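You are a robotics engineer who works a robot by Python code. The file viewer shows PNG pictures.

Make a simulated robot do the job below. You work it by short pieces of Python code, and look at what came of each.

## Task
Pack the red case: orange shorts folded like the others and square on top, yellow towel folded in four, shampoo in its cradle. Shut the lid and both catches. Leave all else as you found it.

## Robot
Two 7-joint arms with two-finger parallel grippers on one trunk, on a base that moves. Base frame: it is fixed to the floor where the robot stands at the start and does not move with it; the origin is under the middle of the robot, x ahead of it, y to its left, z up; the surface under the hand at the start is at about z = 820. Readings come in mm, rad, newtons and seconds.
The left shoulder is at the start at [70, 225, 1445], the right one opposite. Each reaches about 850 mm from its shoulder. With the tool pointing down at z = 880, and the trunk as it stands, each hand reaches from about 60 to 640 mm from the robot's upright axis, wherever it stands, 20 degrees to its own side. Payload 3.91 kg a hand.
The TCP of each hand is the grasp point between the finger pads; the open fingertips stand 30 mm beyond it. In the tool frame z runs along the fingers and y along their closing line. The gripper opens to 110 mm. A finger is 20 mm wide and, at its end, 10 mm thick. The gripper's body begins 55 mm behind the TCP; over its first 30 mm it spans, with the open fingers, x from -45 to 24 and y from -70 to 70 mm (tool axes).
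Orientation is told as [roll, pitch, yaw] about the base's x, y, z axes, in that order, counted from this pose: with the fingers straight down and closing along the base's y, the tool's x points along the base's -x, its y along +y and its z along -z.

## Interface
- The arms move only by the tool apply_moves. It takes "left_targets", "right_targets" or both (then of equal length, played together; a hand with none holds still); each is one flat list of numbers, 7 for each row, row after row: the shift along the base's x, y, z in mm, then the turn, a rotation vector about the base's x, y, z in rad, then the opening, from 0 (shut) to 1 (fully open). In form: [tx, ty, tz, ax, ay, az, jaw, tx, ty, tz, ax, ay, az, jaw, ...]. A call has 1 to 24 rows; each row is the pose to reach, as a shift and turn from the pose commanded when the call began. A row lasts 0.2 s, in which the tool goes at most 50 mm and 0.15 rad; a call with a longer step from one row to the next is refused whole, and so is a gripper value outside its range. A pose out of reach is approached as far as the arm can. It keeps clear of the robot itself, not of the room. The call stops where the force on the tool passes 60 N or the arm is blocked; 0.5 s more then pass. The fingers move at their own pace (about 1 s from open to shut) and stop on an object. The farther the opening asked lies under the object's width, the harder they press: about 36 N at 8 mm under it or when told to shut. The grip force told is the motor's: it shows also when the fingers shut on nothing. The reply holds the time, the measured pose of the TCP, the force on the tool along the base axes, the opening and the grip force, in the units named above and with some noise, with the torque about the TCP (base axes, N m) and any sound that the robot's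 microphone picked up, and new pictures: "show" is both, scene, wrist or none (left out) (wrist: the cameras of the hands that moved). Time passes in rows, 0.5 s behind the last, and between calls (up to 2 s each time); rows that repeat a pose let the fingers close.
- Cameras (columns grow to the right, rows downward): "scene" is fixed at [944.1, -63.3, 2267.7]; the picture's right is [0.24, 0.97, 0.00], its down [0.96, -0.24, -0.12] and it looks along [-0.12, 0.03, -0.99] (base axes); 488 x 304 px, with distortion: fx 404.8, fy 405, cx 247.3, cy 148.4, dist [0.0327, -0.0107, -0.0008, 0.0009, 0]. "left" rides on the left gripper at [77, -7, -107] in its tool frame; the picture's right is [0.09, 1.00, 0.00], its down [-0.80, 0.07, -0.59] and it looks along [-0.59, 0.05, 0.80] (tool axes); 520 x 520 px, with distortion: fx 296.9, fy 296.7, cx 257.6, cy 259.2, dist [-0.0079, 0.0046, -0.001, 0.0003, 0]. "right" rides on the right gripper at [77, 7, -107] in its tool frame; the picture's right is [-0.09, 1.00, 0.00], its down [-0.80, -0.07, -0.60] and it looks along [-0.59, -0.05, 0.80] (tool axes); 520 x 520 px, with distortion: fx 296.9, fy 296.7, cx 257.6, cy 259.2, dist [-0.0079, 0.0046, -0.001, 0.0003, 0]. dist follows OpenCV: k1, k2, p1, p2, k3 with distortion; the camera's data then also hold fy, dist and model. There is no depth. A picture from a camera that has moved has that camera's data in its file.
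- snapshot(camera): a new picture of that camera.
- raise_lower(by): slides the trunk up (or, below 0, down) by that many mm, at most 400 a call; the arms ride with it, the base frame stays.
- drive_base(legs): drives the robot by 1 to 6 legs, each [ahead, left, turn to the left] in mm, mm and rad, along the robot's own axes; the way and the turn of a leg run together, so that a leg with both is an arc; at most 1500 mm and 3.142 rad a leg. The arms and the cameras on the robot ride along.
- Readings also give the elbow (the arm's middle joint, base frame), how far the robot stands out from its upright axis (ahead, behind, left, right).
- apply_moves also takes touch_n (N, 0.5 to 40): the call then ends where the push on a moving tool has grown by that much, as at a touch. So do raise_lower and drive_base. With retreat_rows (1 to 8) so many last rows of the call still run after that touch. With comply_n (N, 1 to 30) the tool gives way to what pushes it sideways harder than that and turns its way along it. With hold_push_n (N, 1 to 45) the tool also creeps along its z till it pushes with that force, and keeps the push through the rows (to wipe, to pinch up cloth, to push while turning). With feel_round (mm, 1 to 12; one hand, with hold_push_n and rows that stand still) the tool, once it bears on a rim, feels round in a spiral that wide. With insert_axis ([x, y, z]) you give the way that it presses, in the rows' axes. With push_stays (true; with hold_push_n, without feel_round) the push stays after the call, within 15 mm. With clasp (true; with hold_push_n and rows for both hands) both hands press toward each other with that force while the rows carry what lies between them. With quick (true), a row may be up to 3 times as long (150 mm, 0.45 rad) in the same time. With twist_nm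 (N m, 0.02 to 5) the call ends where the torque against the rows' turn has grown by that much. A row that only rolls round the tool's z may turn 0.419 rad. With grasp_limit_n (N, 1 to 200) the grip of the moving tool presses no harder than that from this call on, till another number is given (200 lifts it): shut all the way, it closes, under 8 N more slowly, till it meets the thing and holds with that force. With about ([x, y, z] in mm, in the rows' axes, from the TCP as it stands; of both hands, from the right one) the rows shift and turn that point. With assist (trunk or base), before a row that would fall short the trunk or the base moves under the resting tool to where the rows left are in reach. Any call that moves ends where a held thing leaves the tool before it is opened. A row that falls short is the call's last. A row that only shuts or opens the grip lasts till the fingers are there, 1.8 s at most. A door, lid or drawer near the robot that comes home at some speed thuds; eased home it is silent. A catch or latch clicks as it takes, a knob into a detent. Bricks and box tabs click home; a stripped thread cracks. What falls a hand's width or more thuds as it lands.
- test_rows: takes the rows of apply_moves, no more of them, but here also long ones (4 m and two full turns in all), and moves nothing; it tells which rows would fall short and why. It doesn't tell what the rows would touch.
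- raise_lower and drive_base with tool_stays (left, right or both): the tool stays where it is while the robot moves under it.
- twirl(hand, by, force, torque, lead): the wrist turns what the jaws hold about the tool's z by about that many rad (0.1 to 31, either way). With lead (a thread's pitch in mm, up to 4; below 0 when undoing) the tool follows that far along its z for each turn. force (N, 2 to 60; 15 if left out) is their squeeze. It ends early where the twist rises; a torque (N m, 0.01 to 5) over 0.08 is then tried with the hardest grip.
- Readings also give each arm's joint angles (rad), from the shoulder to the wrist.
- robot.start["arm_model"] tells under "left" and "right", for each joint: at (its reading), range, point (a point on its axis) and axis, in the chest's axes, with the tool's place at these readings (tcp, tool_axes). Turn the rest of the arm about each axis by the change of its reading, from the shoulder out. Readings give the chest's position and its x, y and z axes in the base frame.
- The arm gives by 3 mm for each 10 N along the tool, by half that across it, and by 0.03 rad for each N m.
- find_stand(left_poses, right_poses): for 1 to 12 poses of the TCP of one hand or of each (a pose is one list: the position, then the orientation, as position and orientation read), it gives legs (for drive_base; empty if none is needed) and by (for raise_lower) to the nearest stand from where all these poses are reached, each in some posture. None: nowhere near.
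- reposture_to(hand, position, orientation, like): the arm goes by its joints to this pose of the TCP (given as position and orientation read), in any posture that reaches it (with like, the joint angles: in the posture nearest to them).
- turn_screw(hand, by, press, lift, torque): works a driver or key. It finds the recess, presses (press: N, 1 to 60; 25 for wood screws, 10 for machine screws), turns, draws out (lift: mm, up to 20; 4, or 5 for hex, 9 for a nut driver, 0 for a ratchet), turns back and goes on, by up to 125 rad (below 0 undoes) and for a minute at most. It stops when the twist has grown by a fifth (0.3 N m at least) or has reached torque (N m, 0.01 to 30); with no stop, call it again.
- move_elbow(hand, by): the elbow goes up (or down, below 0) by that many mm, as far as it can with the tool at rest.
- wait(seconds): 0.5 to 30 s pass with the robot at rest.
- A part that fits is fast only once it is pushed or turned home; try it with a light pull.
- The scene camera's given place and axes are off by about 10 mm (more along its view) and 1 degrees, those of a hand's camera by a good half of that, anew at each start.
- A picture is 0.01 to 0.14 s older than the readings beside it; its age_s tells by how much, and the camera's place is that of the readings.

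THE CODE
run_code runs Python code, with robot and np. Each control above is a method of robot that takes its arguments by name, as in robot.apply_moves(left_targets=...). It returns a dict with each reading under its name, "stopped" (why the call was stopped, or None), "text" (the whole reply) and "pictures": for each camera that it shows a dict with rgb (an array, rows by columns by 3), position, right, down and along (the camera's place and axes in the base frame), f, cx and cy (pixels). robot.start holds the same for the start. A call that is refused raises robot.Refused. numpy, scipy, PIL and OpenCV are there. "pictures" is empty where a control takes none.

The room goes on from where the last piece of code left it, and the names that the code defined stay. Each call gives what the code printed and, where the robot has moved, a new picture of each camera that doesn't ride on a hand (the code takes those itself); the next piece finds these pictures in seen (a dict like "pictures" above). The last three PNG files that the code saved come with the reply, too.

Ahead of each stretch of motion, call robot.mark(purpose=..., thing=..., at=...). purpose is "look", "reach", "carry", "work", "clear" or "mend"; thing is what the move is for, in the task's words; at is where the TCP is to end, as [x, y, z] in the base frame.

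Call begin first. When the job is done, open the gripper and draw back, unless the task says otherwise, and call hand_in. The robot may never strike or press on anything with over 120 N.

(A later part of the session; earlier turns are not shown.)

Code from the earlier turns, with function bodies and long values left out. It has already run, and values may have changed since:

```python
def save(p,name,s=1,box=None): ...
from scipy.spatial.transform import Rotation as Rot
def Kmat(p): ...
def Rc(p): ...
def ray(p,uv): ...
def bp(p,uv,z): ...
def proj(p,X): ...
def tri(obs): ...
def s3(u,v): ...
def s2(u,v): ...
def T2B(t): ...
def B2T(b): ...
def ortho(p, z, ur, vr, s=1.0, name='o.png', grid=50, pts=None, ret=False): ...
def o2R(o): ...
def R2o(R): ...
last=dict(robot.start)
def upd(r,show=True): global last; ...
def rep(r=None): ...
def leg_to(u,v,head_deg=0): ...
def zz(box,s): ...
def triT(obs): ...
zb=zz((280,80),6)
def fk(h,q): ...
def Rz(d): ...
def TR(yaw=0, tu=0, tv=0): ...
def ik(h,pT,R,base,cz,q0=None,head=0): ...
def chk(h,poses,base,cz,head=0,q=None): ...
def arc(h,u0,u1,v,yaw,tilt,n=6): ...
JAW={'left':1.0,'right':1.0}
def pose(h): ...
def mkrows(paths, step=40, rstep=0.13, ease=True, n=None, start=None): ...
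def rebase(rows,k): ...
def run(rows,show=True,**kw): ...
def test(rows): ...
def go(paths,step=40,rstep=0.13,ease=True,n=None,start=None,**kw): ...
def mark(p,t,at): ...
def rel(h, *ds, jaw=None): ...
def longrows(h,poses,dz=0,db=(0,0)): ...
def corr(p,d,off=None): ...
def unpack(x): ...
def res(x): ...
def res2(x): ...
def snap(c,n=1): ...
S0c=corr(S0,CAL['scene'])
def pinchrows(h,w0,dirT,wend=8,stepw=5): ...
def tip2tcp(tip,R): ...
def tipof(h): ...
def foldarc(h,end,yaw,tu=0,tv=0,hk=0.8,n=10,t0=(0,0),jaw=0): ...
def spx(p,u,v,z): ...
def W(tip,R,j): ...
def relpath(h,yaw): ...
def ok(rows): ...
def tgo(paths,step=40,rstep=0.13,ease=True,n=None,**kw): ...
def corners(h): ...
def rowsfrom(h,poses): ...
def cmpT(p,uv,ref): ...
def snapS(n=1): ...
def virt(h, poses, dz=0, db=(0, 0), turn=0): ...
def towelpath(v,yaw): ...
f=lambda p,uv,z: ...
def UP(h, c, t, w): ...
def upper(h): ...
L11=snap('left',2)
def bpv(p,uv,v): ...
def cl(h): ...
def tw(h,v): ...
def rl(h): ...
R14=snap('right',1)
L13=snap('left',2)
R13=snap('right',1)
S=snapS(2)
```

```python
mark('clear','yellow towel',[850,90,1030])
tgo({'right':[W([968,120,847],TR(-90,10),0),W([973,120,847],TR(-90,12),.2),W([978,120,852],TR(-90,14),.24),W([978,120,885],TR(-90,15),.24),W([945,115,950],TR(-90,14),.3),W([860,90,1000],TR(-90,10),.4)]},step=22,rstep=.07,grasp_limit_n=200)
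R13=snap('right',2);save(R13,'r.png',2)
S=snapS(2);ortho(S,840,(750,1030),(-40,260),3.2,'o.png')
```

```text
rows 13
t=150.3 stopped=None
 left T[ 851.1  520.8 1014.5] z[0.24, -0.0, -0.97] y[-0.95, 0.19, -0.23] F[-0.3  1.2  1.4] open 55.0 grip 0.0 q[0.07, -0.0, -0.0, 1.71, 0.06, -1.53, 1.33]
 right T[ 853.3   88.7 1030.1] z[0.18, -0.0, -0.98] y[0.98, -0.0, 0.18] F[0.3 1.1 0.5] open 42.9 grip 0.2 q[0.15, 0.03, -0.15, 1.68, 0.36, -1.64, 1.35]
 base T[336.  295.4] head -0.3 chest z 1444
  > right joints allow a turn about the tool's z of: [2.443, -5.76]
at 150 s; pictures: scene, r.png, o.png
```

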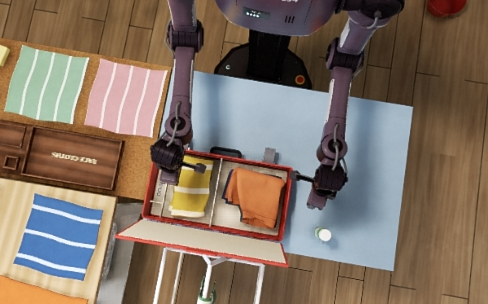

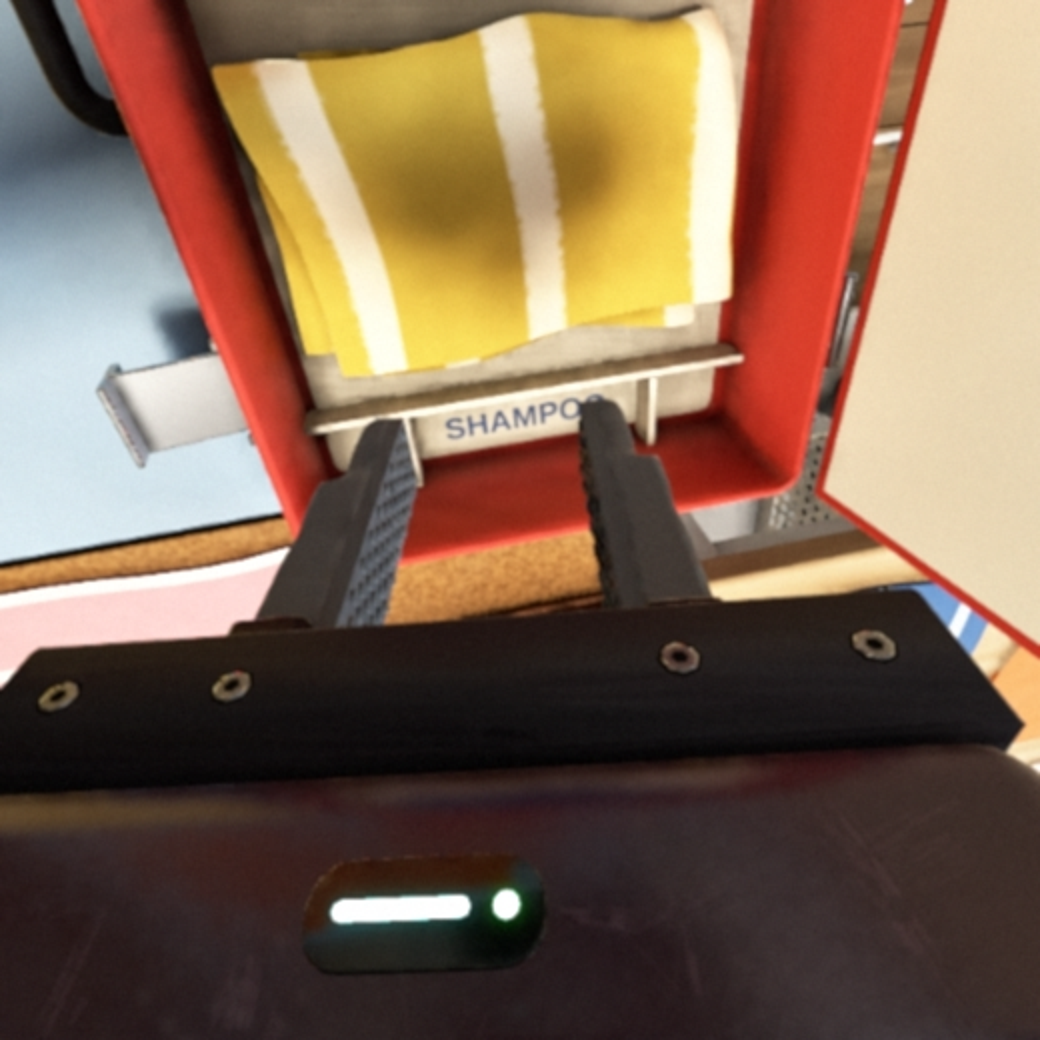

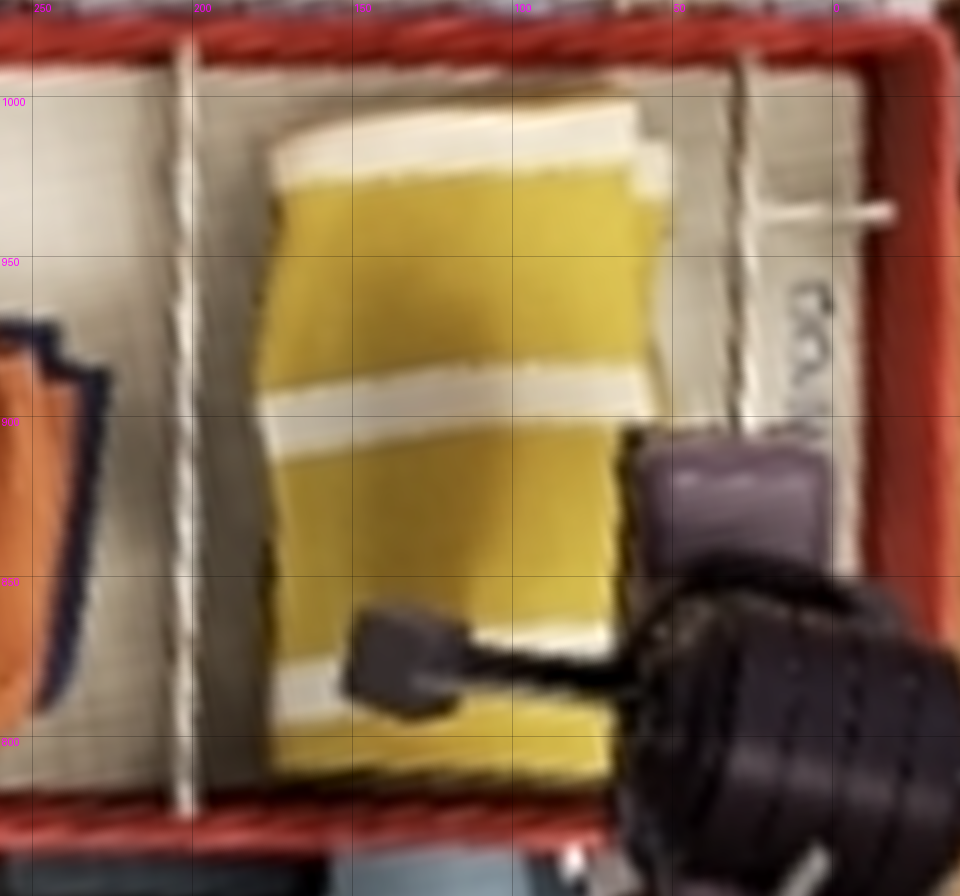

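```python
R15=snap('right',4);S=snapS(6);L15=snap('left',3)
save(R15,'r.png',5,(140,160,420,300))
print('div near',triT([(R15,s2(311,430)),(R14,s2(565,228))]),'div far',triT([(R15,s2(742,358)),(R14,s2(935,184))]))
print('far stop@wall',triT([(R15,s2(652,443)),(R14,s2(838,268))]),'near stop@wall',triT([(R15,s2(420,487)),(R14,s2(632,293))]))
for z in (824,848): ortho(R15,z,(760,1040),(-50,110),5,'o%d.png'%z,grid=10)
```

```text
div near (array([782.9,  35.5, 859.1]), [array([1.4, 1.3]), array([-0.9, -1.3])]) div far (array([1011.9,   33. ,  850.1]), [array([0.7, 0.4]), array([-0.7, -0.3])])
far stop@wall (array([962.9, -10.5, 848.9]), [array([0.4, 0.3]), array([-0.4, -0.2])]) near stop@wall (array([827. , -10.6, 851.1]), [array([-0.1, -0.1]), array([0.1, 0.1])])
at 150 s; pictures: r.png, o824.png, o848.png
```

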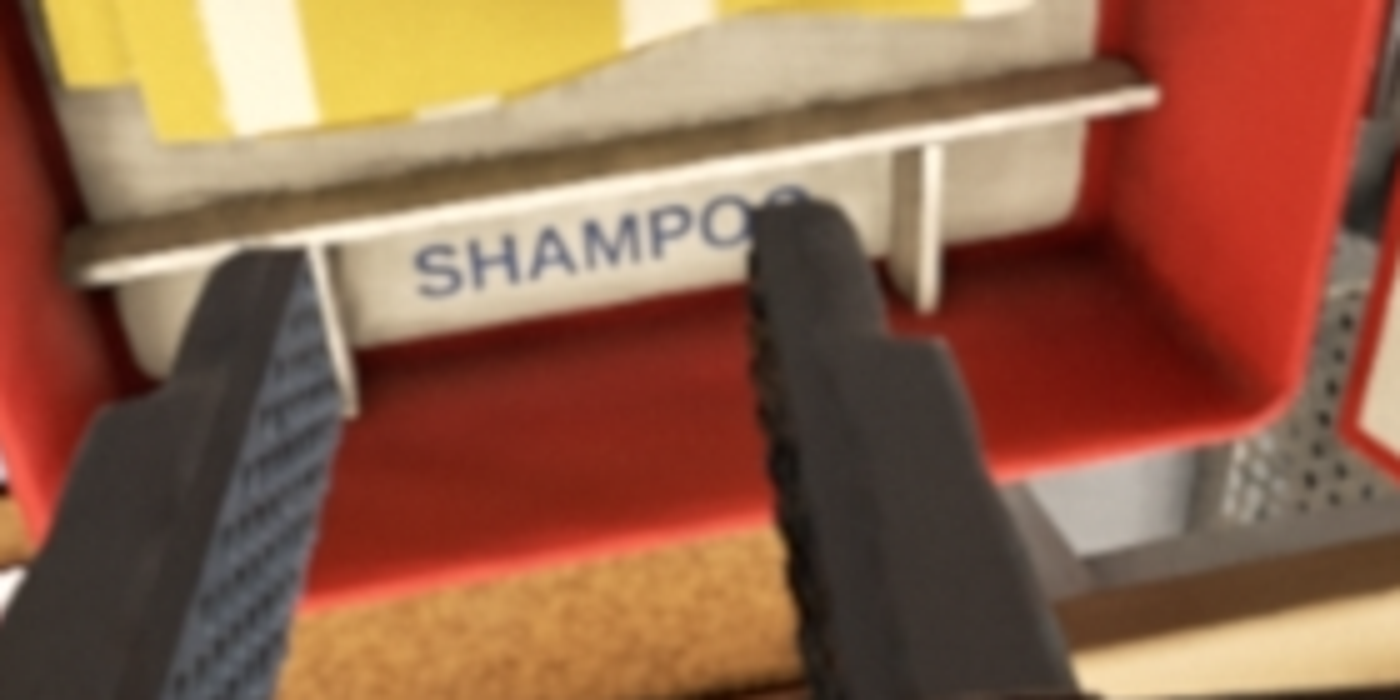

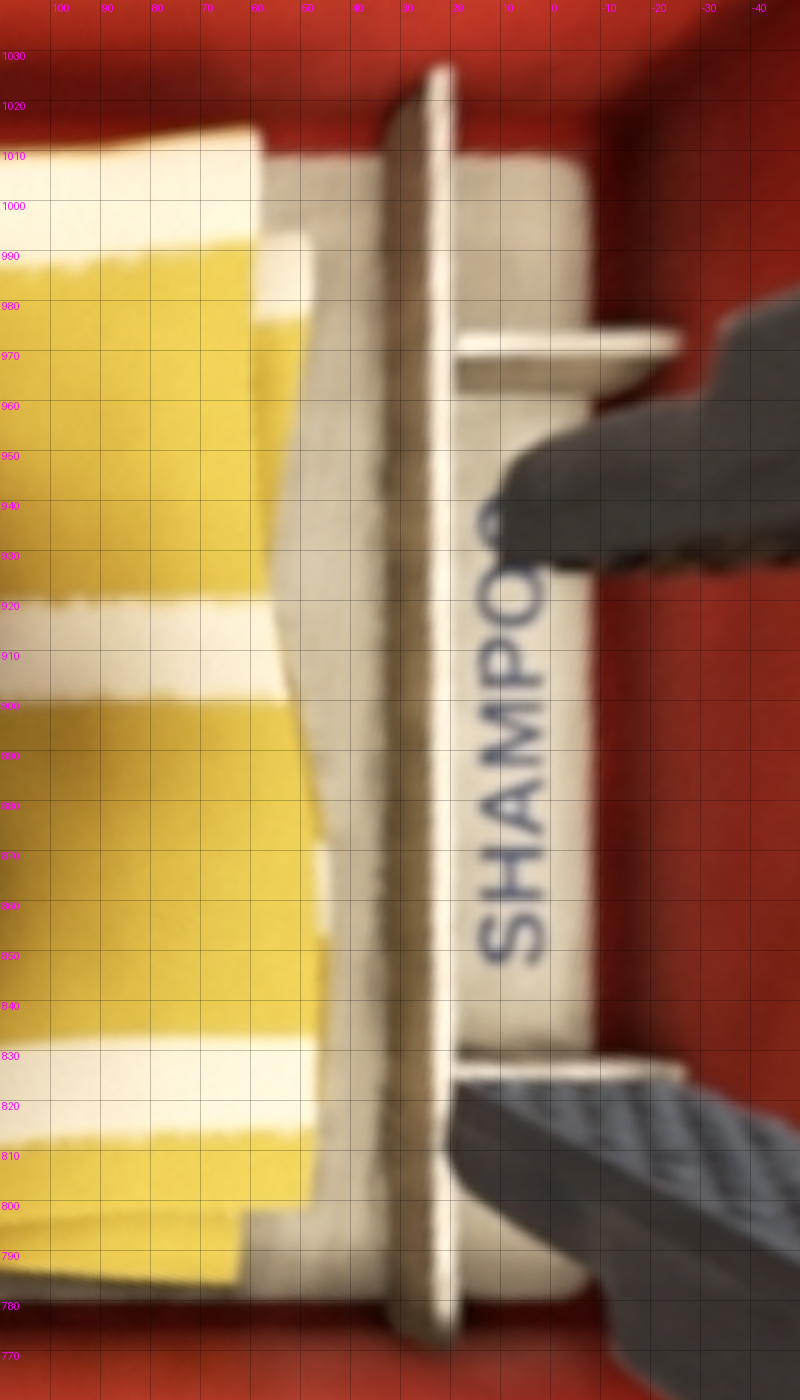

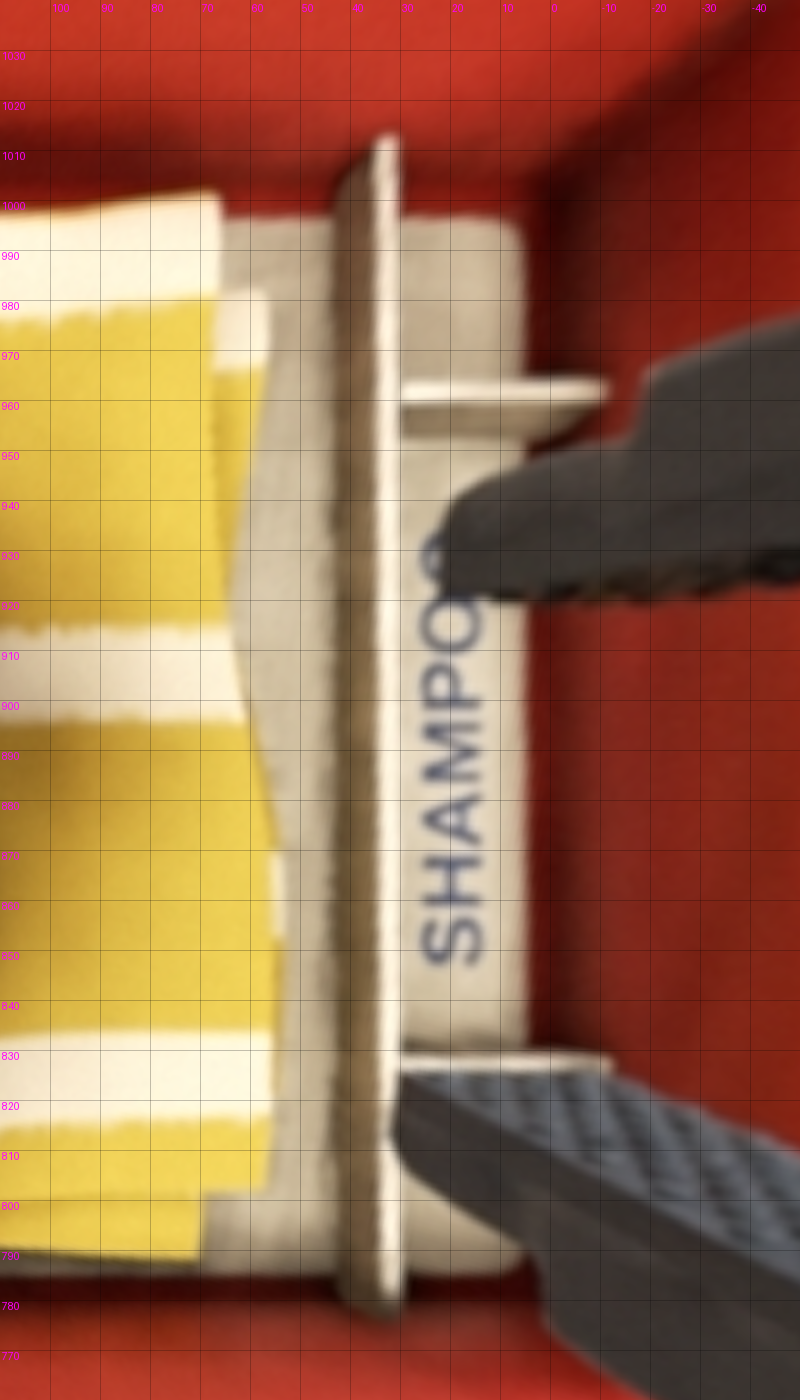

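```python
print(triT([(L11,s2(183,370)),(S0c,zb(271,931))]))
save(L11,'l.png',8,(80,160,180,210))
for base,cz,hd in(((336,295),1444,0),((336,295),1320,0)):
    chk('left',[([890,582,925],TR(0,72)),([954,582,905],TR(0,72)),([900,560,1050],TR(0,50))],base,cz,hd)
for base,cz,hd in(((375,295),1320,-35),((375,295),1320,-45),((375,295),1380,-40)):
    print(base,cz,hd)
    chk('left',[([880,60,1030],TR(0,5,-5)),([905,30,960],TR(0,-18,-10)),([917,27,888],TR(0,-18,-10))],base,cz,hd)
    chk('left',[([880,60,1030],TR(-170,20,-5)),([875,30,960],TR(180,18,-10)),([873,27,888],TR(180,18,-10))],base,cz,hd,q=[.3,0,0,1.3,0,-1.4,-2])
```

```text
(array([969.6, 578.9, 946.2]), [array([-0. , -1.5]), array([ 0.8, -0.2])])
l [890, 582, 925] err 0.0 0.000 [-0.04, 0.47, -0.52, 1.26, 0.38, 0.04, 0.6] elbow [ 415.  651. 1172.]
l [954, 582, 905] err 0.0 0.000 [0.2, 0.35, -0.55, 0.92, 0.32, 0.13, 0.61] elbow [ 482.  617. 1168.]
l [900, 560, 1050] err 0.0 0.000 [-0.03, 0.61, -0.3, 1.8, -0.15, -0.77, 0.77] elbow [ 420.  691. 1195.]
l [890, 582, 925] err 0.0 0.000 [-0.2, 0.58, -0.32, 1.74, 0.26, -0.26, 0.53] elbow [ 375.  682. 1067.]
l [954, 582, 905] err 0.0 0.000 [0.02, 0.49, -0.36, 1.48, 0.2, -0.22, 0.53] elbow [ 434.  658. 1053.]
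l [900, 560, 1050] err 0.0 0.000 [0.03, 0.3, 0.09, 2.03, -0.63, -1.11, 0.75] elbow [ 438.  615. 1036.]
(375, 295) 1320 -35
l [880, 60, 1030] err 0.0 0.000 [0.46, -0.09, -0.3, 1.61, 0.11, -1.96, 0.83] elbow [ 667.  335. 1062.]
l [905, 30, 960] err 0.0 0.000 [0.66, -0.26, 0.04, 1.07, 0.39, -1.88, 0.38] elbow [ 679.  273. 1104.]
l [917, 27, 888] err 0.0 0.000 [0.69, -0.25, 0.2, 0.83, 0.05, -1.66, 0.59] elbow [ 689.  273. 1109.]
l [880, 60, 1030] err 0.0 0.000 [0.42, 0.07, -0.49, 1.72, -0.03, -1.83, -1.87] elbow [ 686.  376. 1055.]
l [875, 30, 960] err 0.0 0.000 [0.36, 0.03, -0.46, 1.57, -0.19, -1.59, -1.9] elbow [ 665.  375. 1047.]
l [873, 27, 888] err 0.0 0.000 [0.36, 0.08, -0.54, 1.41, -0.26, -1.39, -1.74] elbow [ 673.  388. 1047.]
(375, 295) 1320 -45
l [880, 60, 1030] err 3.3 0.011 [0.33, -0.02, -0.1, 1.78, 0.0, -1.99, 0.88] elbow [ 664.  324. 1044.]
l [905, 30, 960] err 0.0 0.000 [0.53, -0.17, 0.2, 1.31, 0.25, -1.96, 0.48] elbow [ 672.  262. 1075.]
l [917, 27, 888] err 0.0 0.000 [0.56, -0.16, 0.25, 1.08, 0.35, -1.76, 0.32] elbow [ 679.  258. 1080.]
l [880, 60, 1030] err 0.0 0.000 [0.29, 0.18, -0.31, 1.89, -0.04, -1.87, -1.86] elbow [ 693.  372. 1042.]
l [875, 30, 960] err 0.0 0.000 [0.23, 0.12, -0.28, 1.74, -0.17, -1.62, -1.91] elbow [ 669.  374. 1034.]
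l [873, 27, 888] err 0.0 0.000 [0.21, 0.18, -0.36, 1.59, -0.22, -1.43, -1.78] elbow [ 677.  389. 1035.]
(375, 295) 1380 -40
l [880, 60, 1030] err 0.0 0.000 [0.32, -0.04, -0.21, 1.63, 0.05, -1.83, 0.86] elbow [ 653.  345. 1103.]
l [905, 30, 960] err 0.0 0.000 [0.57, -0.23, 0.21, 1.08, 0.16, -1.76, 0.5] elbow [ 669.  269. 1145.]
l [917, 27, 888] err 0.0 0.000 [0.66, -0.13, 0.31, 0.71, -0.33, -1.51, 0.88] elbow [ 707.  277. 1158.]
l [880, 60, 1030] err 0.0 0.000 [0.29, 0.16, -0.43, 1.73, -0.05, -1.7, -1.81] elbow [ 681.  393. 1101.]
l [875, 30, 960] err 0.0 0.000 [0.28, 0.13, -0.43, 1.54, -0.23, -1.45, -1.79] elbow [ 673.  389. 1099.]
l [873, 27, 888] err 0.0 0.000 [0.31, 0.18, -0.55, 1.34, -0.24, -1.24, -1.68] elbow [ 687.  392. 1104.]
at 150 s; pictures: l.png
```

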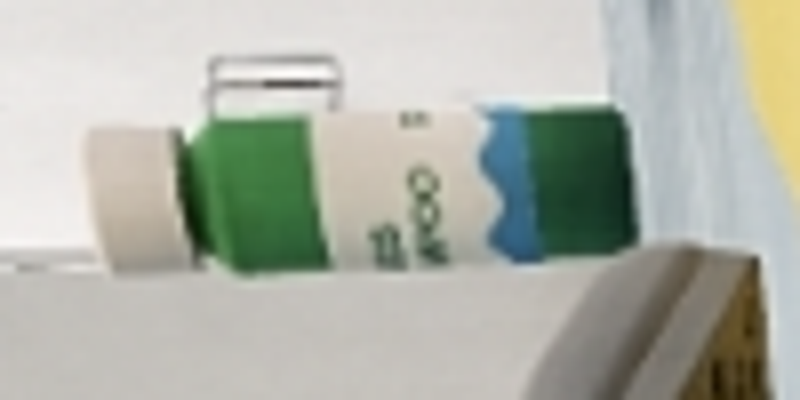

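```python
mark('reach','shampoo',[900,582,917])
tgo({'left':[([860,570,985],TR(42,38),.6),([880,581,935],TR(6,66),.62),([900,582,917],TR(0,72),.62)]},step=35,rstep=.135)
L16=snap('left',3);save(L16,'l.png',2)
```

```text
rows 15
t=153.8 stopped=None
 left T[899.7 581.6 916.8] z[0.95, -0.0, -0.31] y[0.0, 1.0, -0.0] F[0.2 2.1 3.4] open 69.1 grip 0.1 q[-0.07, 0.31, -0.26, 1.22, 0.19, 0.12, 0.39]
 right T[ 853.6   89.7 1030.7] z[0.18, -0.0, -0.98] y[0.98, 0.0, 0.18] F[0.2 0.6 0.3] open 42.9 grip 0.2 q[0.15, 0.03, -0.15, 1.68, 0.36, -1.65, 1.35]
 base T[336.  295.4] head -0.3 chest z 1444
  > left joints allow a turn about the tool's z of: [4.887, -2.618]
at 154 s; pictures: scene, l.png
```

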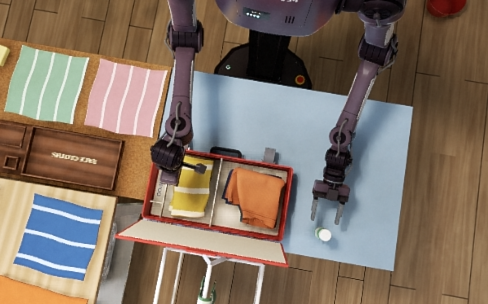

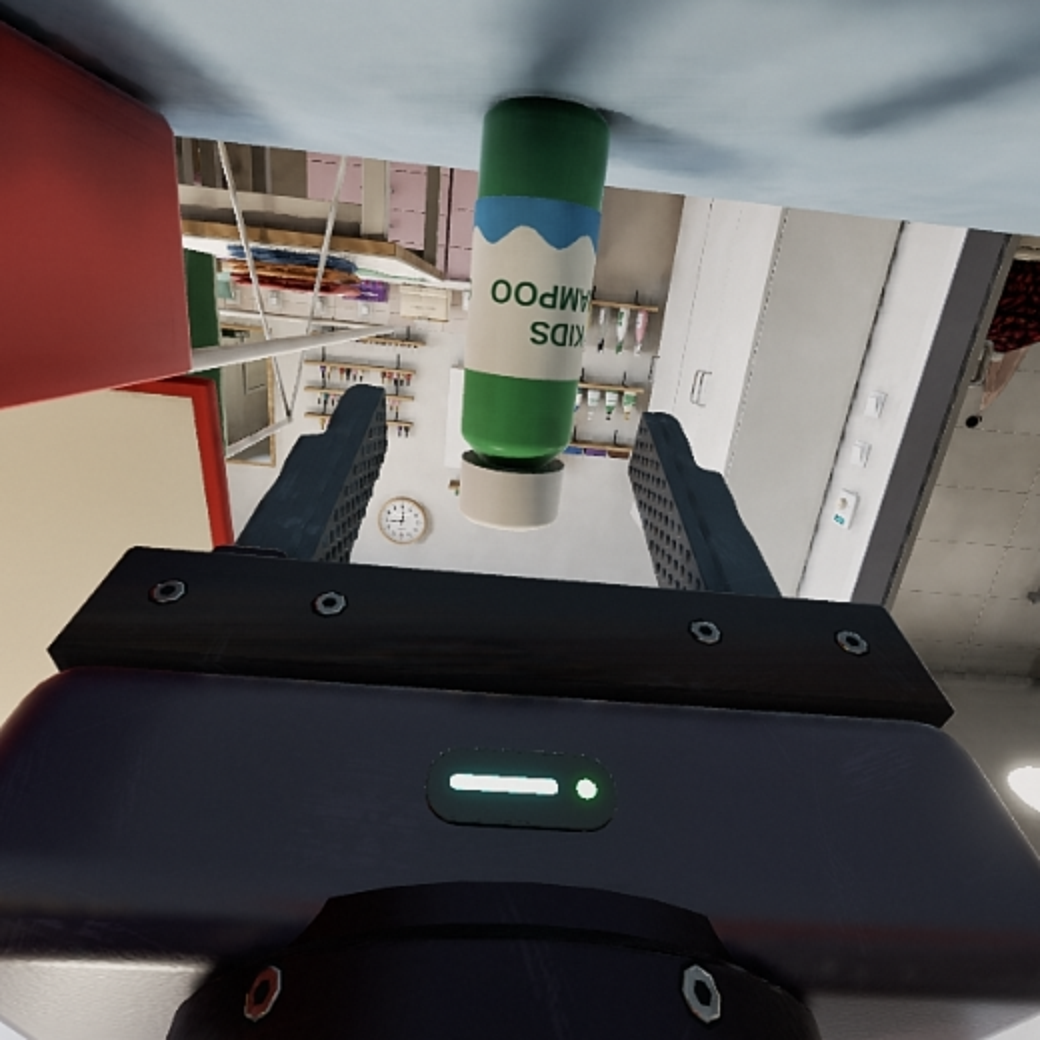

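```python
def tdirs(p,uvs): return np.array([B2T(ray(p,s2(*uv))[0]) for uv in uvs])
o=B2T(L16['position']);print(o)
Ld=tdirs(L16,[(484,125),(476,205),(466,370),(462,425)]);Rd=tdirs(L16,[(610,135),(602,215),(578,385),(572,435)])
aL=np.arctan2(Ld[:,1],Ld[:,0]);aR=np.arctan2(Rd[:,1],Rd[:,0]);print(np.degrees(aL),np.degrees(aR))
am=(aL.mean()+aR.mean())/2;ha=abs(aR.mean()-aL.mean())/2
# second view
o2=B2T(L15['position']);d2=tdirs(L15,[(441,378),(388,362)]);print(f(L15,(441,378),821),f(L15,(420,355),821),f(L15,(388,362),821),f(L15,(441,400),821))
for dist in (195,199,203): 
    c=o[:2]+dist*np.array([np.cos(am),np.sin(am)]);r_=dist*np.sin(ha)
    zt=[o[2]+(dist-r_)*d[2]/np.hypot(d[0],d[1]) for d in tdirs(L16,[(548,97),(510,530),(515,457),(513,474)])]
    print(c,r_,np.round(zt,1))
Sx=snapS(4);print(B2T(bp(Sx,zb(271,931),944)))
```

```text
[765.3 577.2 875.8]
[-2.9 -3.1 -3.  -3. ] [7.6 7.8 7.6 7.7]
[949.9 580.  821. ] [960.4 566.1 821. ] [981.7 570.6 821. ] [952.4 594.1 821. ]
[960.1 585.2] 18.14453491619904 [823.4 940.5 916.9 922.2]
[964.1 585.3] 18.516730504223634 [822.3 941.9 917.7 923.2]
[968.1 585.5] 18.88892609224823 [821.2 943.2 918.5 924.1]
[974.  579.2 944. ]
at 154 s; pictures: none, as the robot has not moved
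```

```python
mark('reach','shampoo',[947.6,585.5,897])
tgo({'left':[([947.6,585.5,897],TR(0,72),.5)]},step=16,show=False)
r=run({'left':rel('left',*[(0,0,0,0)]*3)},grasp_limit_n=20)
L17=snap('left',2);save(L17,'l.png',2)
```

```text
rows 3
t=157.3 stopped=None
 left T[947.5 586.4 897.2] z[0.95, 0.0, -0.31] y[-0.0, 1.0, 0.0] F[1.2 2.4 4.2] open 38.1 grip 17.1 q[0.13, 0.26, -0.28, 0.94, 0.15, 0.19, 0.38]
 right T[ 853.5   89.9 1030.7] z[0.18, -0.0, -0.98] y[0.98, 0.0, 0.18] F[0.2 0.6 0.3] open 42.9 grip 0.0 q[0.15, 0.03, -0.15, 1.68, 0.36, -1.65, 1.35]
 base T[336.  295.4] head -0.3 chest z 1444
  > left joints allow a turn about the tool's z of: [5.061, -2.967]
at 157 s; pictures: scene, l.png
```

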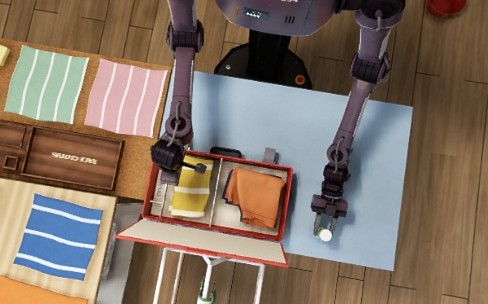

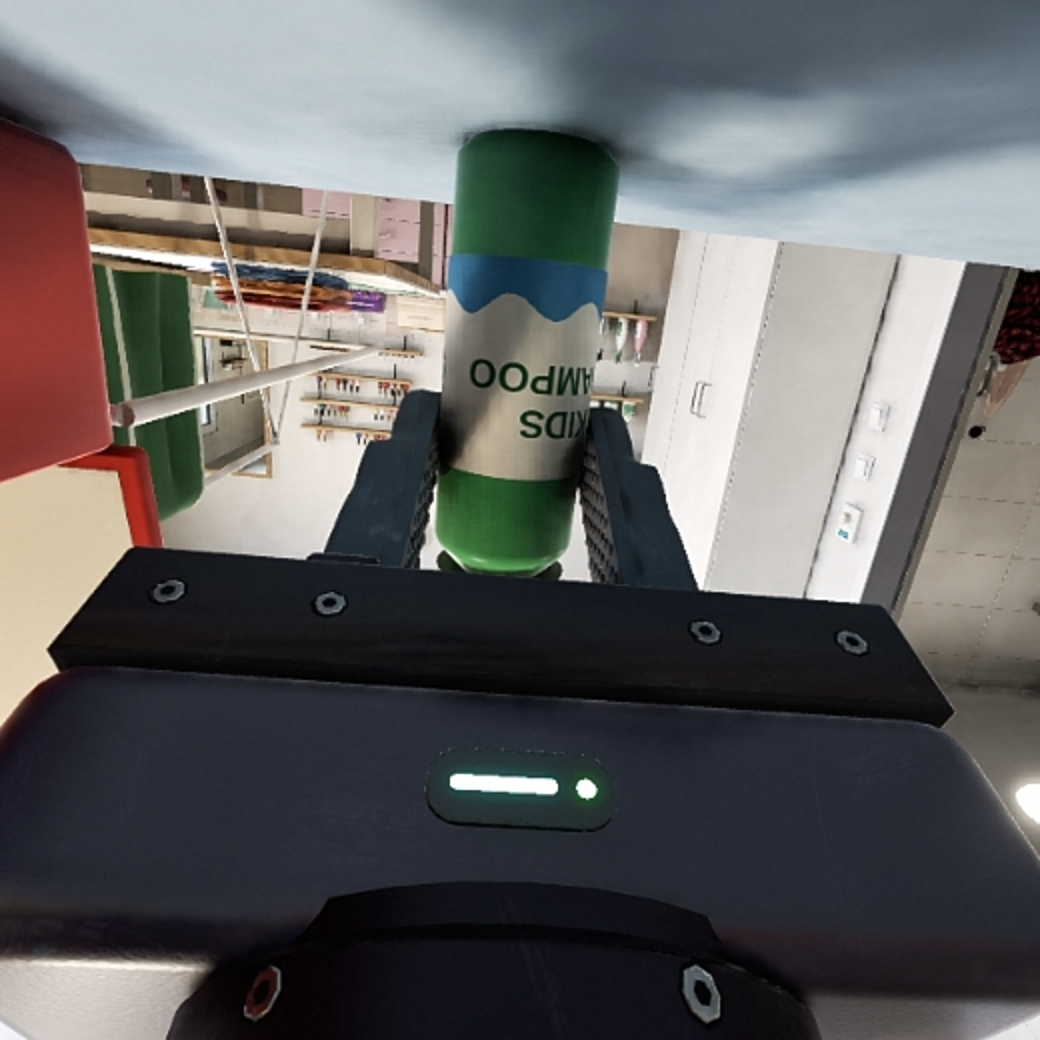

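```python
rep()
```

```text
t=157.3 stopped=None
 left T[947.5 586.4 897.2] z[0.95, 0.0, -0.31] y[-0.0, 1.0, 0.0] F[1.2 2.4 4.2] open 38.1 grip 17.1 q[0.13, 0.26, -0.28, 0.94, 0.15, 0.19, 0.38]
 right T[ 853.5   89.9 1030.7] z[0.18, -0.0, -0.98] y[0.98, 0.0, 0.18] F[0.2 0.6 0.3] open 42.9 grip 0.0 q[0.15, 0.03, -0.15, 1.68, 0.36, -1.65, 1.35]
 base T[336.  295.4] head -0.3 chest z 1444
  > left joints allow a turn about the tool's z of: [5.061, -2.967]
at 157 s; pictures: none, as the robot has not moved
```

```python
pS=snapS(3);save(pS,'s.png',2.5)
pl=snap('left');save(pl,'l.png',2)
pr=snap('right');save(pr,'r.png',2)
print(last['text'])
```

```text
time: 157.3
left_position: [1101.9, 165.7, 897.2]
left_orientation: [0.0, -1.251, -0.403]
left_contact_force: [2.0, 1.7, 4.2]
left_mean force: [1.54, 1.01, 3.65]
left_torque: [0.19, 0.63, -0.25]
left_opening: 38.1
left_finger_force: 17.1
left_joint angles: [0.134, 0.258, -0.276, 0.939, 0.147, 0.188, 0.38]
left_elbow: [660.0, 361.0, 1158.0]
right_position: [819.9, -253.6, 1030.7]
right_orientation: [0.176, -0.002, -1.976]
right_contact_force: [0.4, 0.5, 0.3]
right_mean force: [0.37, 0.48, 0.33]
right_torque: [0.07, 0.06, -0.08]
right_opening: 42.9
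right_finger_force: 0.0
right_joint angles: [0.15, 0.031, -0.15, 1.676, 0.363, -1.646, 1.353]
right_elbow: [455.0, -125.0, 1150.0]
left joints allow a turn about the tool's z of: [5.061, -2.967]
trunk travel left (down, up): [-939.0, 1.0]
robot x, y, heading: [425.2, 139.1, -0.411]
stands out: [640.0, 260.0, 360.0, 280.0]
chest position: [428.9, 139.6, 1443.9]
chest axes: [[0.9167, -0.3995, -0.0033], [0.3995, 0.9167, -0.0005], [0.0033, -0.0009, 1.0]]
at 157 s; pictures: s.png, l.png, r.png
```

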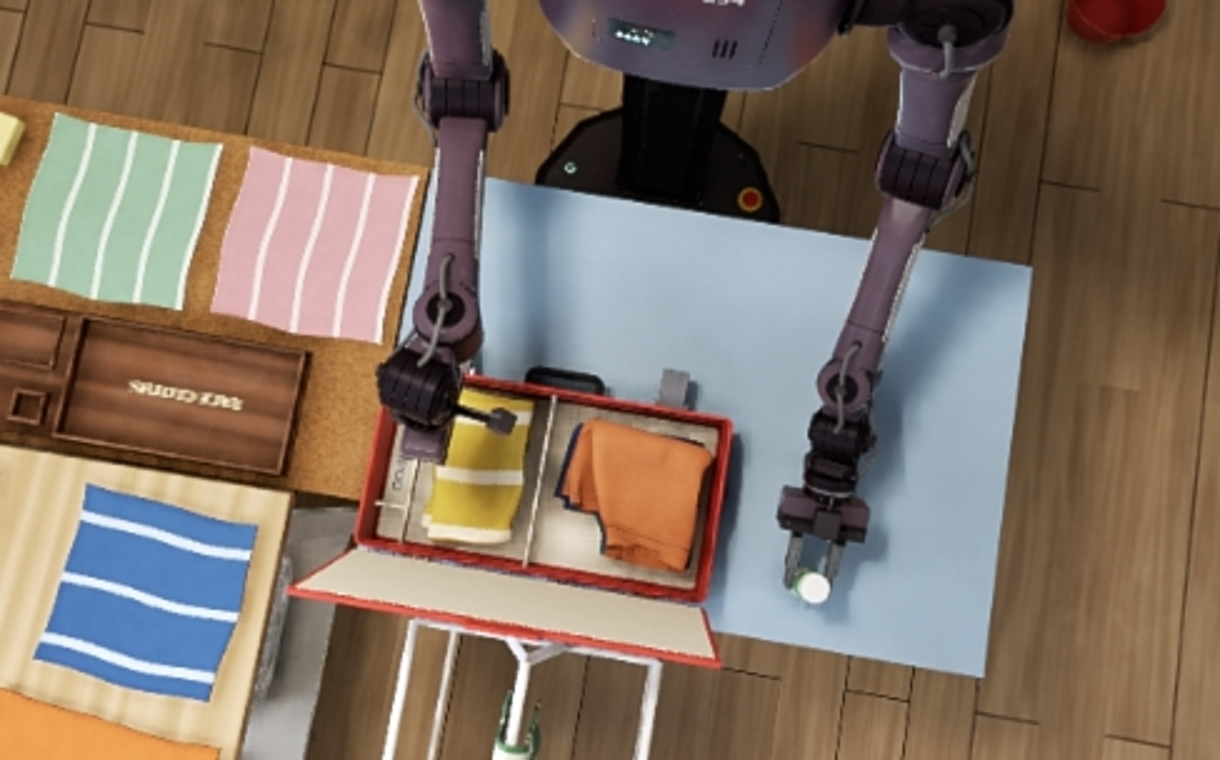

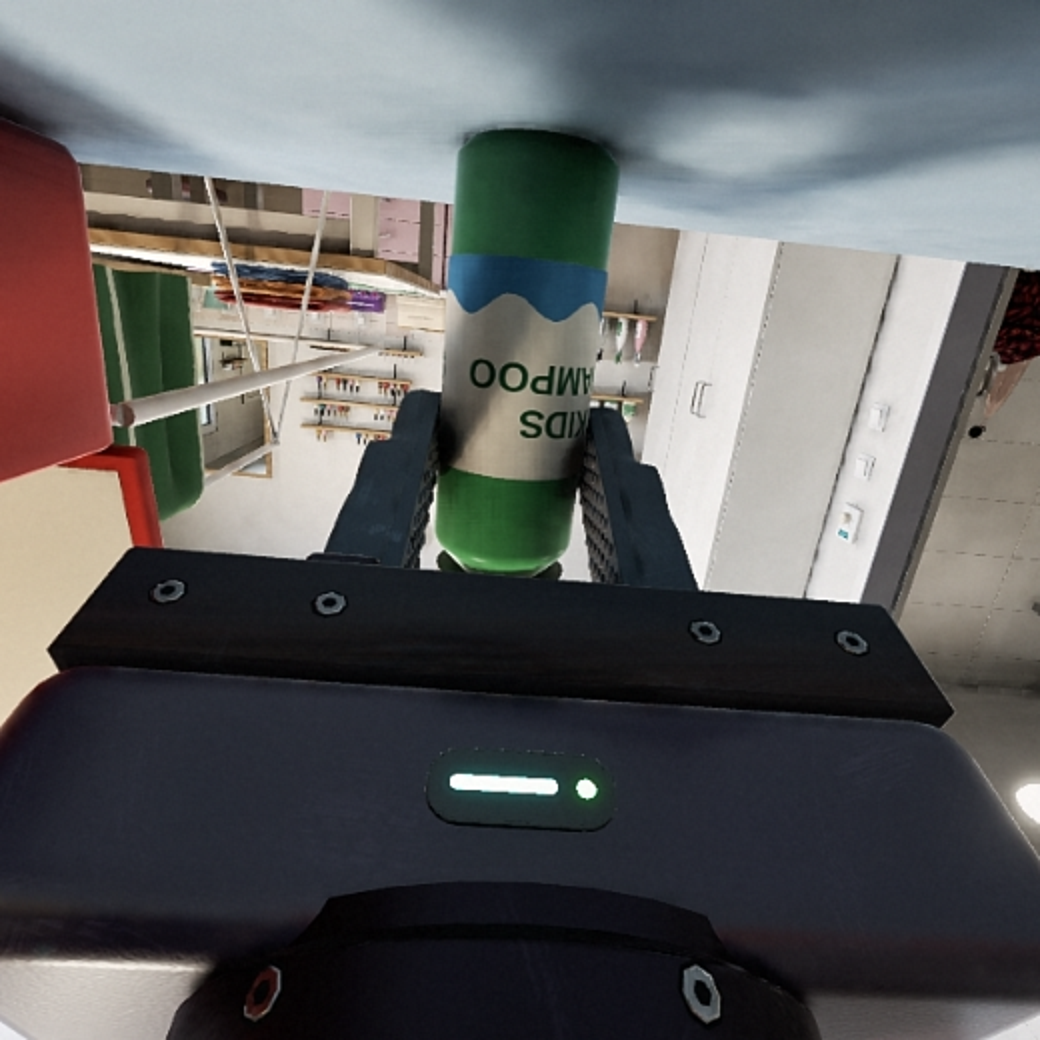

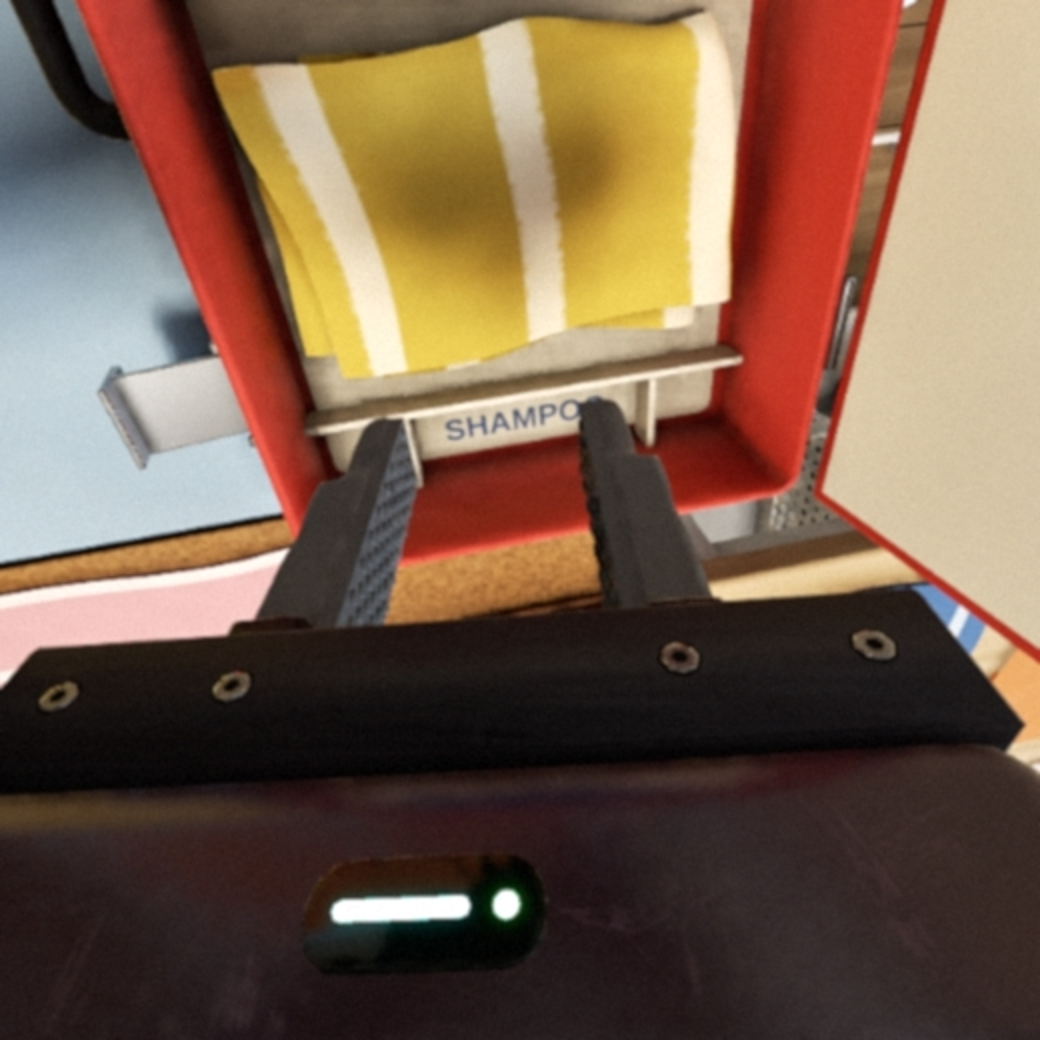

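```python
p0,Rg=pose('left')
A0=np.array([968.5,586.4,890.4]); a_t=Rg.T@(A0-p0); ax_t=Rg.T@np.array([0,0,1.])
print(a_t,ax_t)
Rp=TR(0,-18,-10)
# exact: first pitch so the bottle is level along u, then lean about u
Rp=Rot.from_rotvec(np.radians([-10,0,0])).as_matrix()@TR(0,-18)
print(Rp@ax_t,Rp[:,2])
def tcpA(A,R): return np.array(A,float)-R@a_t
pf=tcpA([903.7,23,866.5],Rp);print(pf)
for base,head,cz in [((375,295),-40,1444),((375,295),-40,1410),((375,295),-40,1380),((375,295),-30,1400),((375,295),-50,1420),((375,295),-50,1444)]:
    print(base,head,cz)
    chk('left',[(pf+[-40,40,120],Rp),(pf+[0,10,70],Rp),(pf,Rp)],base,cz,head)
    print(ok({'left':virt('left',[(pf+[-40,40,120],Rp),(pf+[0,10,70],Rp),(pf,Rp)],dz=1444-cz,db=(base[0]-336,base[1]-295.4),turn=head+0.3)}))
```

```text
[-0.1 -0.  22.1] [-0.9  0.  -0.3]
[1. 0. 0.] [-0.3 -0.2 -0.9]
[910.4  26.7 887.2]
(375, 295) -40 1444
l [ 870.4   66.7 1007.2] err 0.0 0.000 [0.4, -0.2, 0.07, 1.26, 0.52, -1.82, 0.19] elbow [ 639.  299. 1182.]
l [910.4  36.7 957.2] err 0.0 0.000 [0.61, -0.2, 0.27, 0.84, 0.19, -1.58, 0.39] elbow [ 682.  270. 1214.]
l [910.4  26.7 887.2] err 0.4 0.001 [0.87, -0.08, 0.34, 0.17, -0.0, -1.19, 0.54] elbow [ 749.  262. 1266.]
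TEST(3 rows): left hand would fall short: row 3 (row 3: joint 4, 7 at its end (1 is at the shoulder); short by 16.0 mm and 0.0 rad; another posture of the arm reaches the last pose; with assist the robot looks for a place from which the rows are in reach)
False
(375, 295) -40 1410
l [ 870.4   66.7 1007.2] err 0.0 0.000 [0.4, -0.19, 0.04, 1.36, 0.46, -1.91, 0.28] elbow [ 642.  302. 1147.]
l [910.4  36.7 957.2] err 0.0 0.000 [0.6, -0.21, 0.2, 0.95, 0.38, -1.68, 0.26] elbow [ 678.  268. 1179.]
l [910.4  26.7 887.2] err 0.0 0.000 [0.68, -0.14, 0.3, 0.6, -0.09, -1.42, 0.63] elbow [ 708.  271. 1193.]
True
(375, 295) -40 1380
l [ 870.4   66.7 1007.2] err 0.0 0.000 [0.41, -0.19, 0.04, 1.43, 0.39, -1.98, 0.35] elbow [ 644.  301. 1118.]
l [910.4  36.7 957.2] err 0.0 0.000 [0.59, -0.2, 0.14, 1.03, 0.47, -1.77, 0.21] elbow [ 678.  269. 1148.]
l [910.4  26.7 887.2] err 0.0 0.000 [0.64, -0.19, 0.29, 0.77, 0.05, -1.54, 0.52] elbow [ 690.  268. 1155.]
True
(375, 295) -30 1400
l [ 870.4   66.7 1007.2] err 0.0 0.000 [0.52, -0.28, -0.11, 1.15, 0.55, -1.87, 0.21] elbow [ 647.  307. 1162.]
l [910.4  36.7 957.2] err 0.0 0.000 [0.77, -0.24, 0.2, 0.64, -0.42, -1.57, 0.97] elbow [ 704.  294. 1204.]
l [910.4  26.7 887.2] err 8.0 0.016 [0.96, -0.23, 0.23, 0.13, -0.0, -1.23, 0.58] elbow [ 737.  281. 1250.]
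TEST(3 rows): left hand would fall short: row 3 (row 3: joint 3, 4, 7 at its end (1 is at the shoulder); short by 42.0 mm and 0.0 rad; the last pose is in reach with the trunk moved by -150.0 mm; with assist the robot looks for a place from which the rows are in reach)
False
(375, 295) -50 1420
l [ 870.4   66.7 1007.2] err 0.0 0.000 [0.29, -0.14, 0.23, 1.52, 0.39, -1.93, 0.29] elbow [ 634.  292. 1141.]
l [910.4  36.7 957.2] err 0.0 0.000 [0.48, -0.13, 0.32, 1.14, 0.46, -1.73, 0.17] elbow [ 671.  256. 1165.]
l [910.4  26.7 887.2] err 0.0 0.000 [0.55, -0.12, 0.45, 0.85, 0.27, -1.5, 0.27] elbow [ 684.  245. 1175.]
True
(375, 295) -50 1444
l [ 870.4   66.7 1007.2] err 0.0 0.000 [0.29, -0.14, 0.24, 1.45, 0.45, -1.87, 0.23] elbow [ 632.  291. 1165.]
l [910.4  36.7 957.2] err 0.0 0.000 [0.49, -0.13, 0.36, 1.05, 0.47, -1.66, 0.13] elbow [ 672.  252. 1191.]
l [910.4  26.7 887.2] err 0.0 0.000 [0.58, -0.1, 0.49, 0.72, 0.22, -1.41, 0.29] elbow [ 695.  244. 1205.]
True
at 157 s; pictures: scene
```

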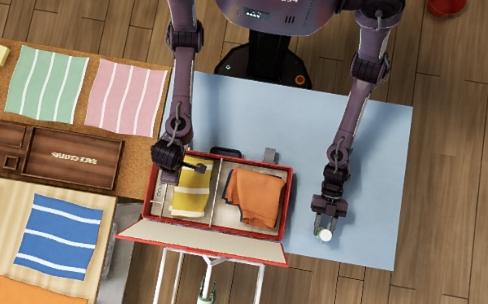

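```python
pS=snapS(3)
im=pS['rgb'].astype(float);im=(255*(im/255)**0.5).astype(np.uint8)
save(im,'s.png',7,(205,0,335,105))
for z in (150,250,350,820,1000):
    print(z,[ (np.array(proj(pS,T2B([u,295,z])))-[205,0])*7 for u in (236,336,436)])
```

```text
150 [array([410.1, 521.1]), array([389.3, 646.8]), array([368.4, 773.7])]
250 [array([415.6, 479.9]), array([393.8, 611.4]), array([371.8, 744.3])]
350 [array([421.6, 434.5]), array([398.7, 572.5]), array([375.7, 712. ])]
820 [array([460.6, 140.7]), array([430.8, 320.1]), array([400.6, 501.8])]
1000 [array([482.8, -27. ]), array([449.1, 175.9]), array([414.9, 381.5])]
at 157 s; pictures: s.png
```

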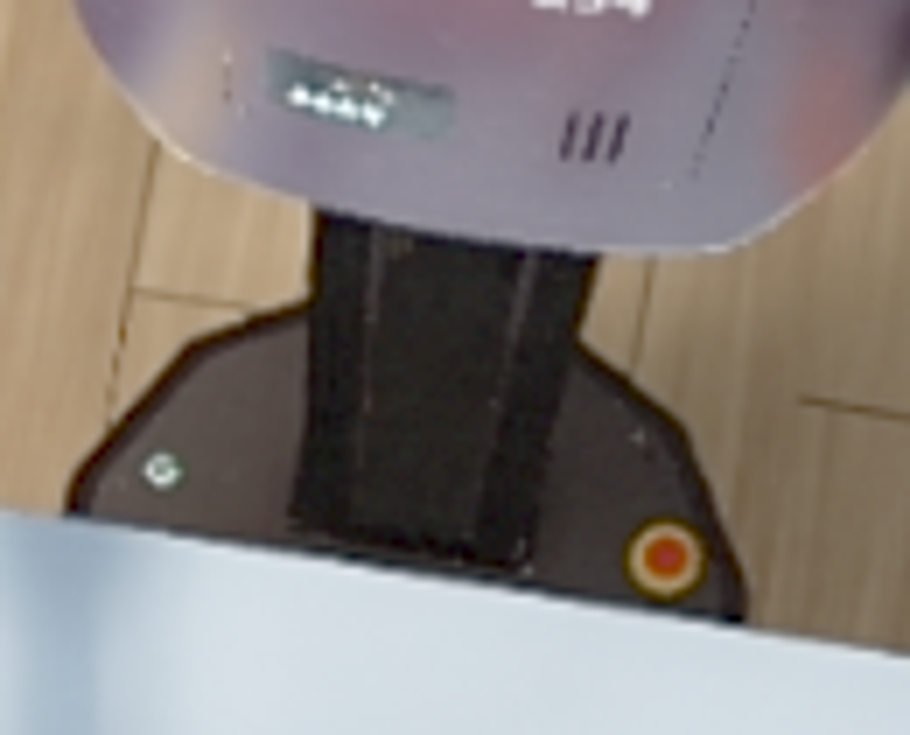

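```python
Rcar=Rz(49.7)@TR(0,-8,-5)
path={'left':[(p0+[-3,0,35],Rg,0.0),(np.array([890,570,985.]),Rz(20)@TR(0,40),0.0),(np.array([812,540,1010.]),Rcar,0.0)]}
print(JAW)
path={'left':[(p,R,JAW['left']) for p,R,_ in path['left']]}
mark('carry','shampoo',[812,540,1010])
r=tgo(path,step=40,rstep=0.12)
pl=snap('left');save(pl,'l.png',2)
```

```text
{'left': 0.0, 'right': 0.4}
rows 16
t=161.0 stopped=None
 left T[ 812.1  539.9 1010.1] z[-0.02, -0.16, -0.99] y[-0.76, 0.64, -0.09] F[-1.3  1.2  0. ] open 38.1 grip 17.7 q[0.13, -0.06, 0.13, 1.65, 0.32, -1.82, 0.44]
 right T[ 853.6   89.5 1030.6] z[0.18, -0.0, -0.98] y[0.98, -0.0, 0.18] F[-0.   0.3 -0.2] open 42.9 grip 0.1 q[0.15, 0.03, -0.15, 1.68, 0.36, -1.65, 1.35]
 base T[336.  295.4] head -0.3 chest z 1444
  > left joints allow a turn about the tool's z of: [0.0, -3.142]
at 161 s; pictures: scene, l.png
```

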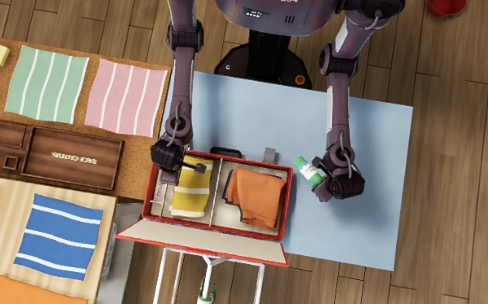

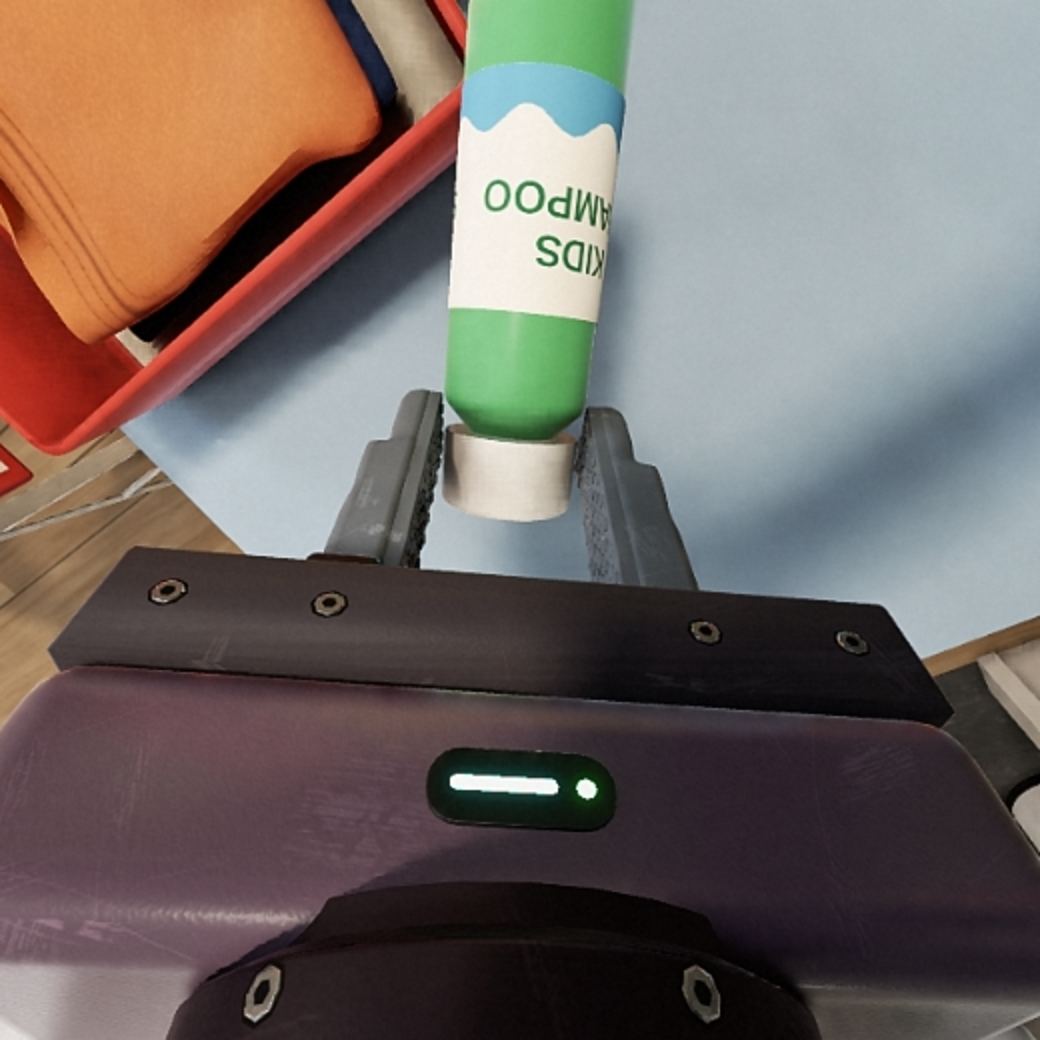

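```python
pS=snapS(4);save(pS,'s.png',8,(280,140,380,220))
pl=snap('left',3);save(pl,'l.png',4,(140,130,380,300))
save(pl,'l2.png',2)
p1,R1=pose('left')
for z in (0,30,-55): print((np.array(proj(pS,T2B(p1+z*R1[:,2])))-[280,140])*8)
```

```text
[347.5 334.7]
[321.6 333.8]
[398.1 336.6]
at 161 s; pictures: s.png, l.png, l2.png
```

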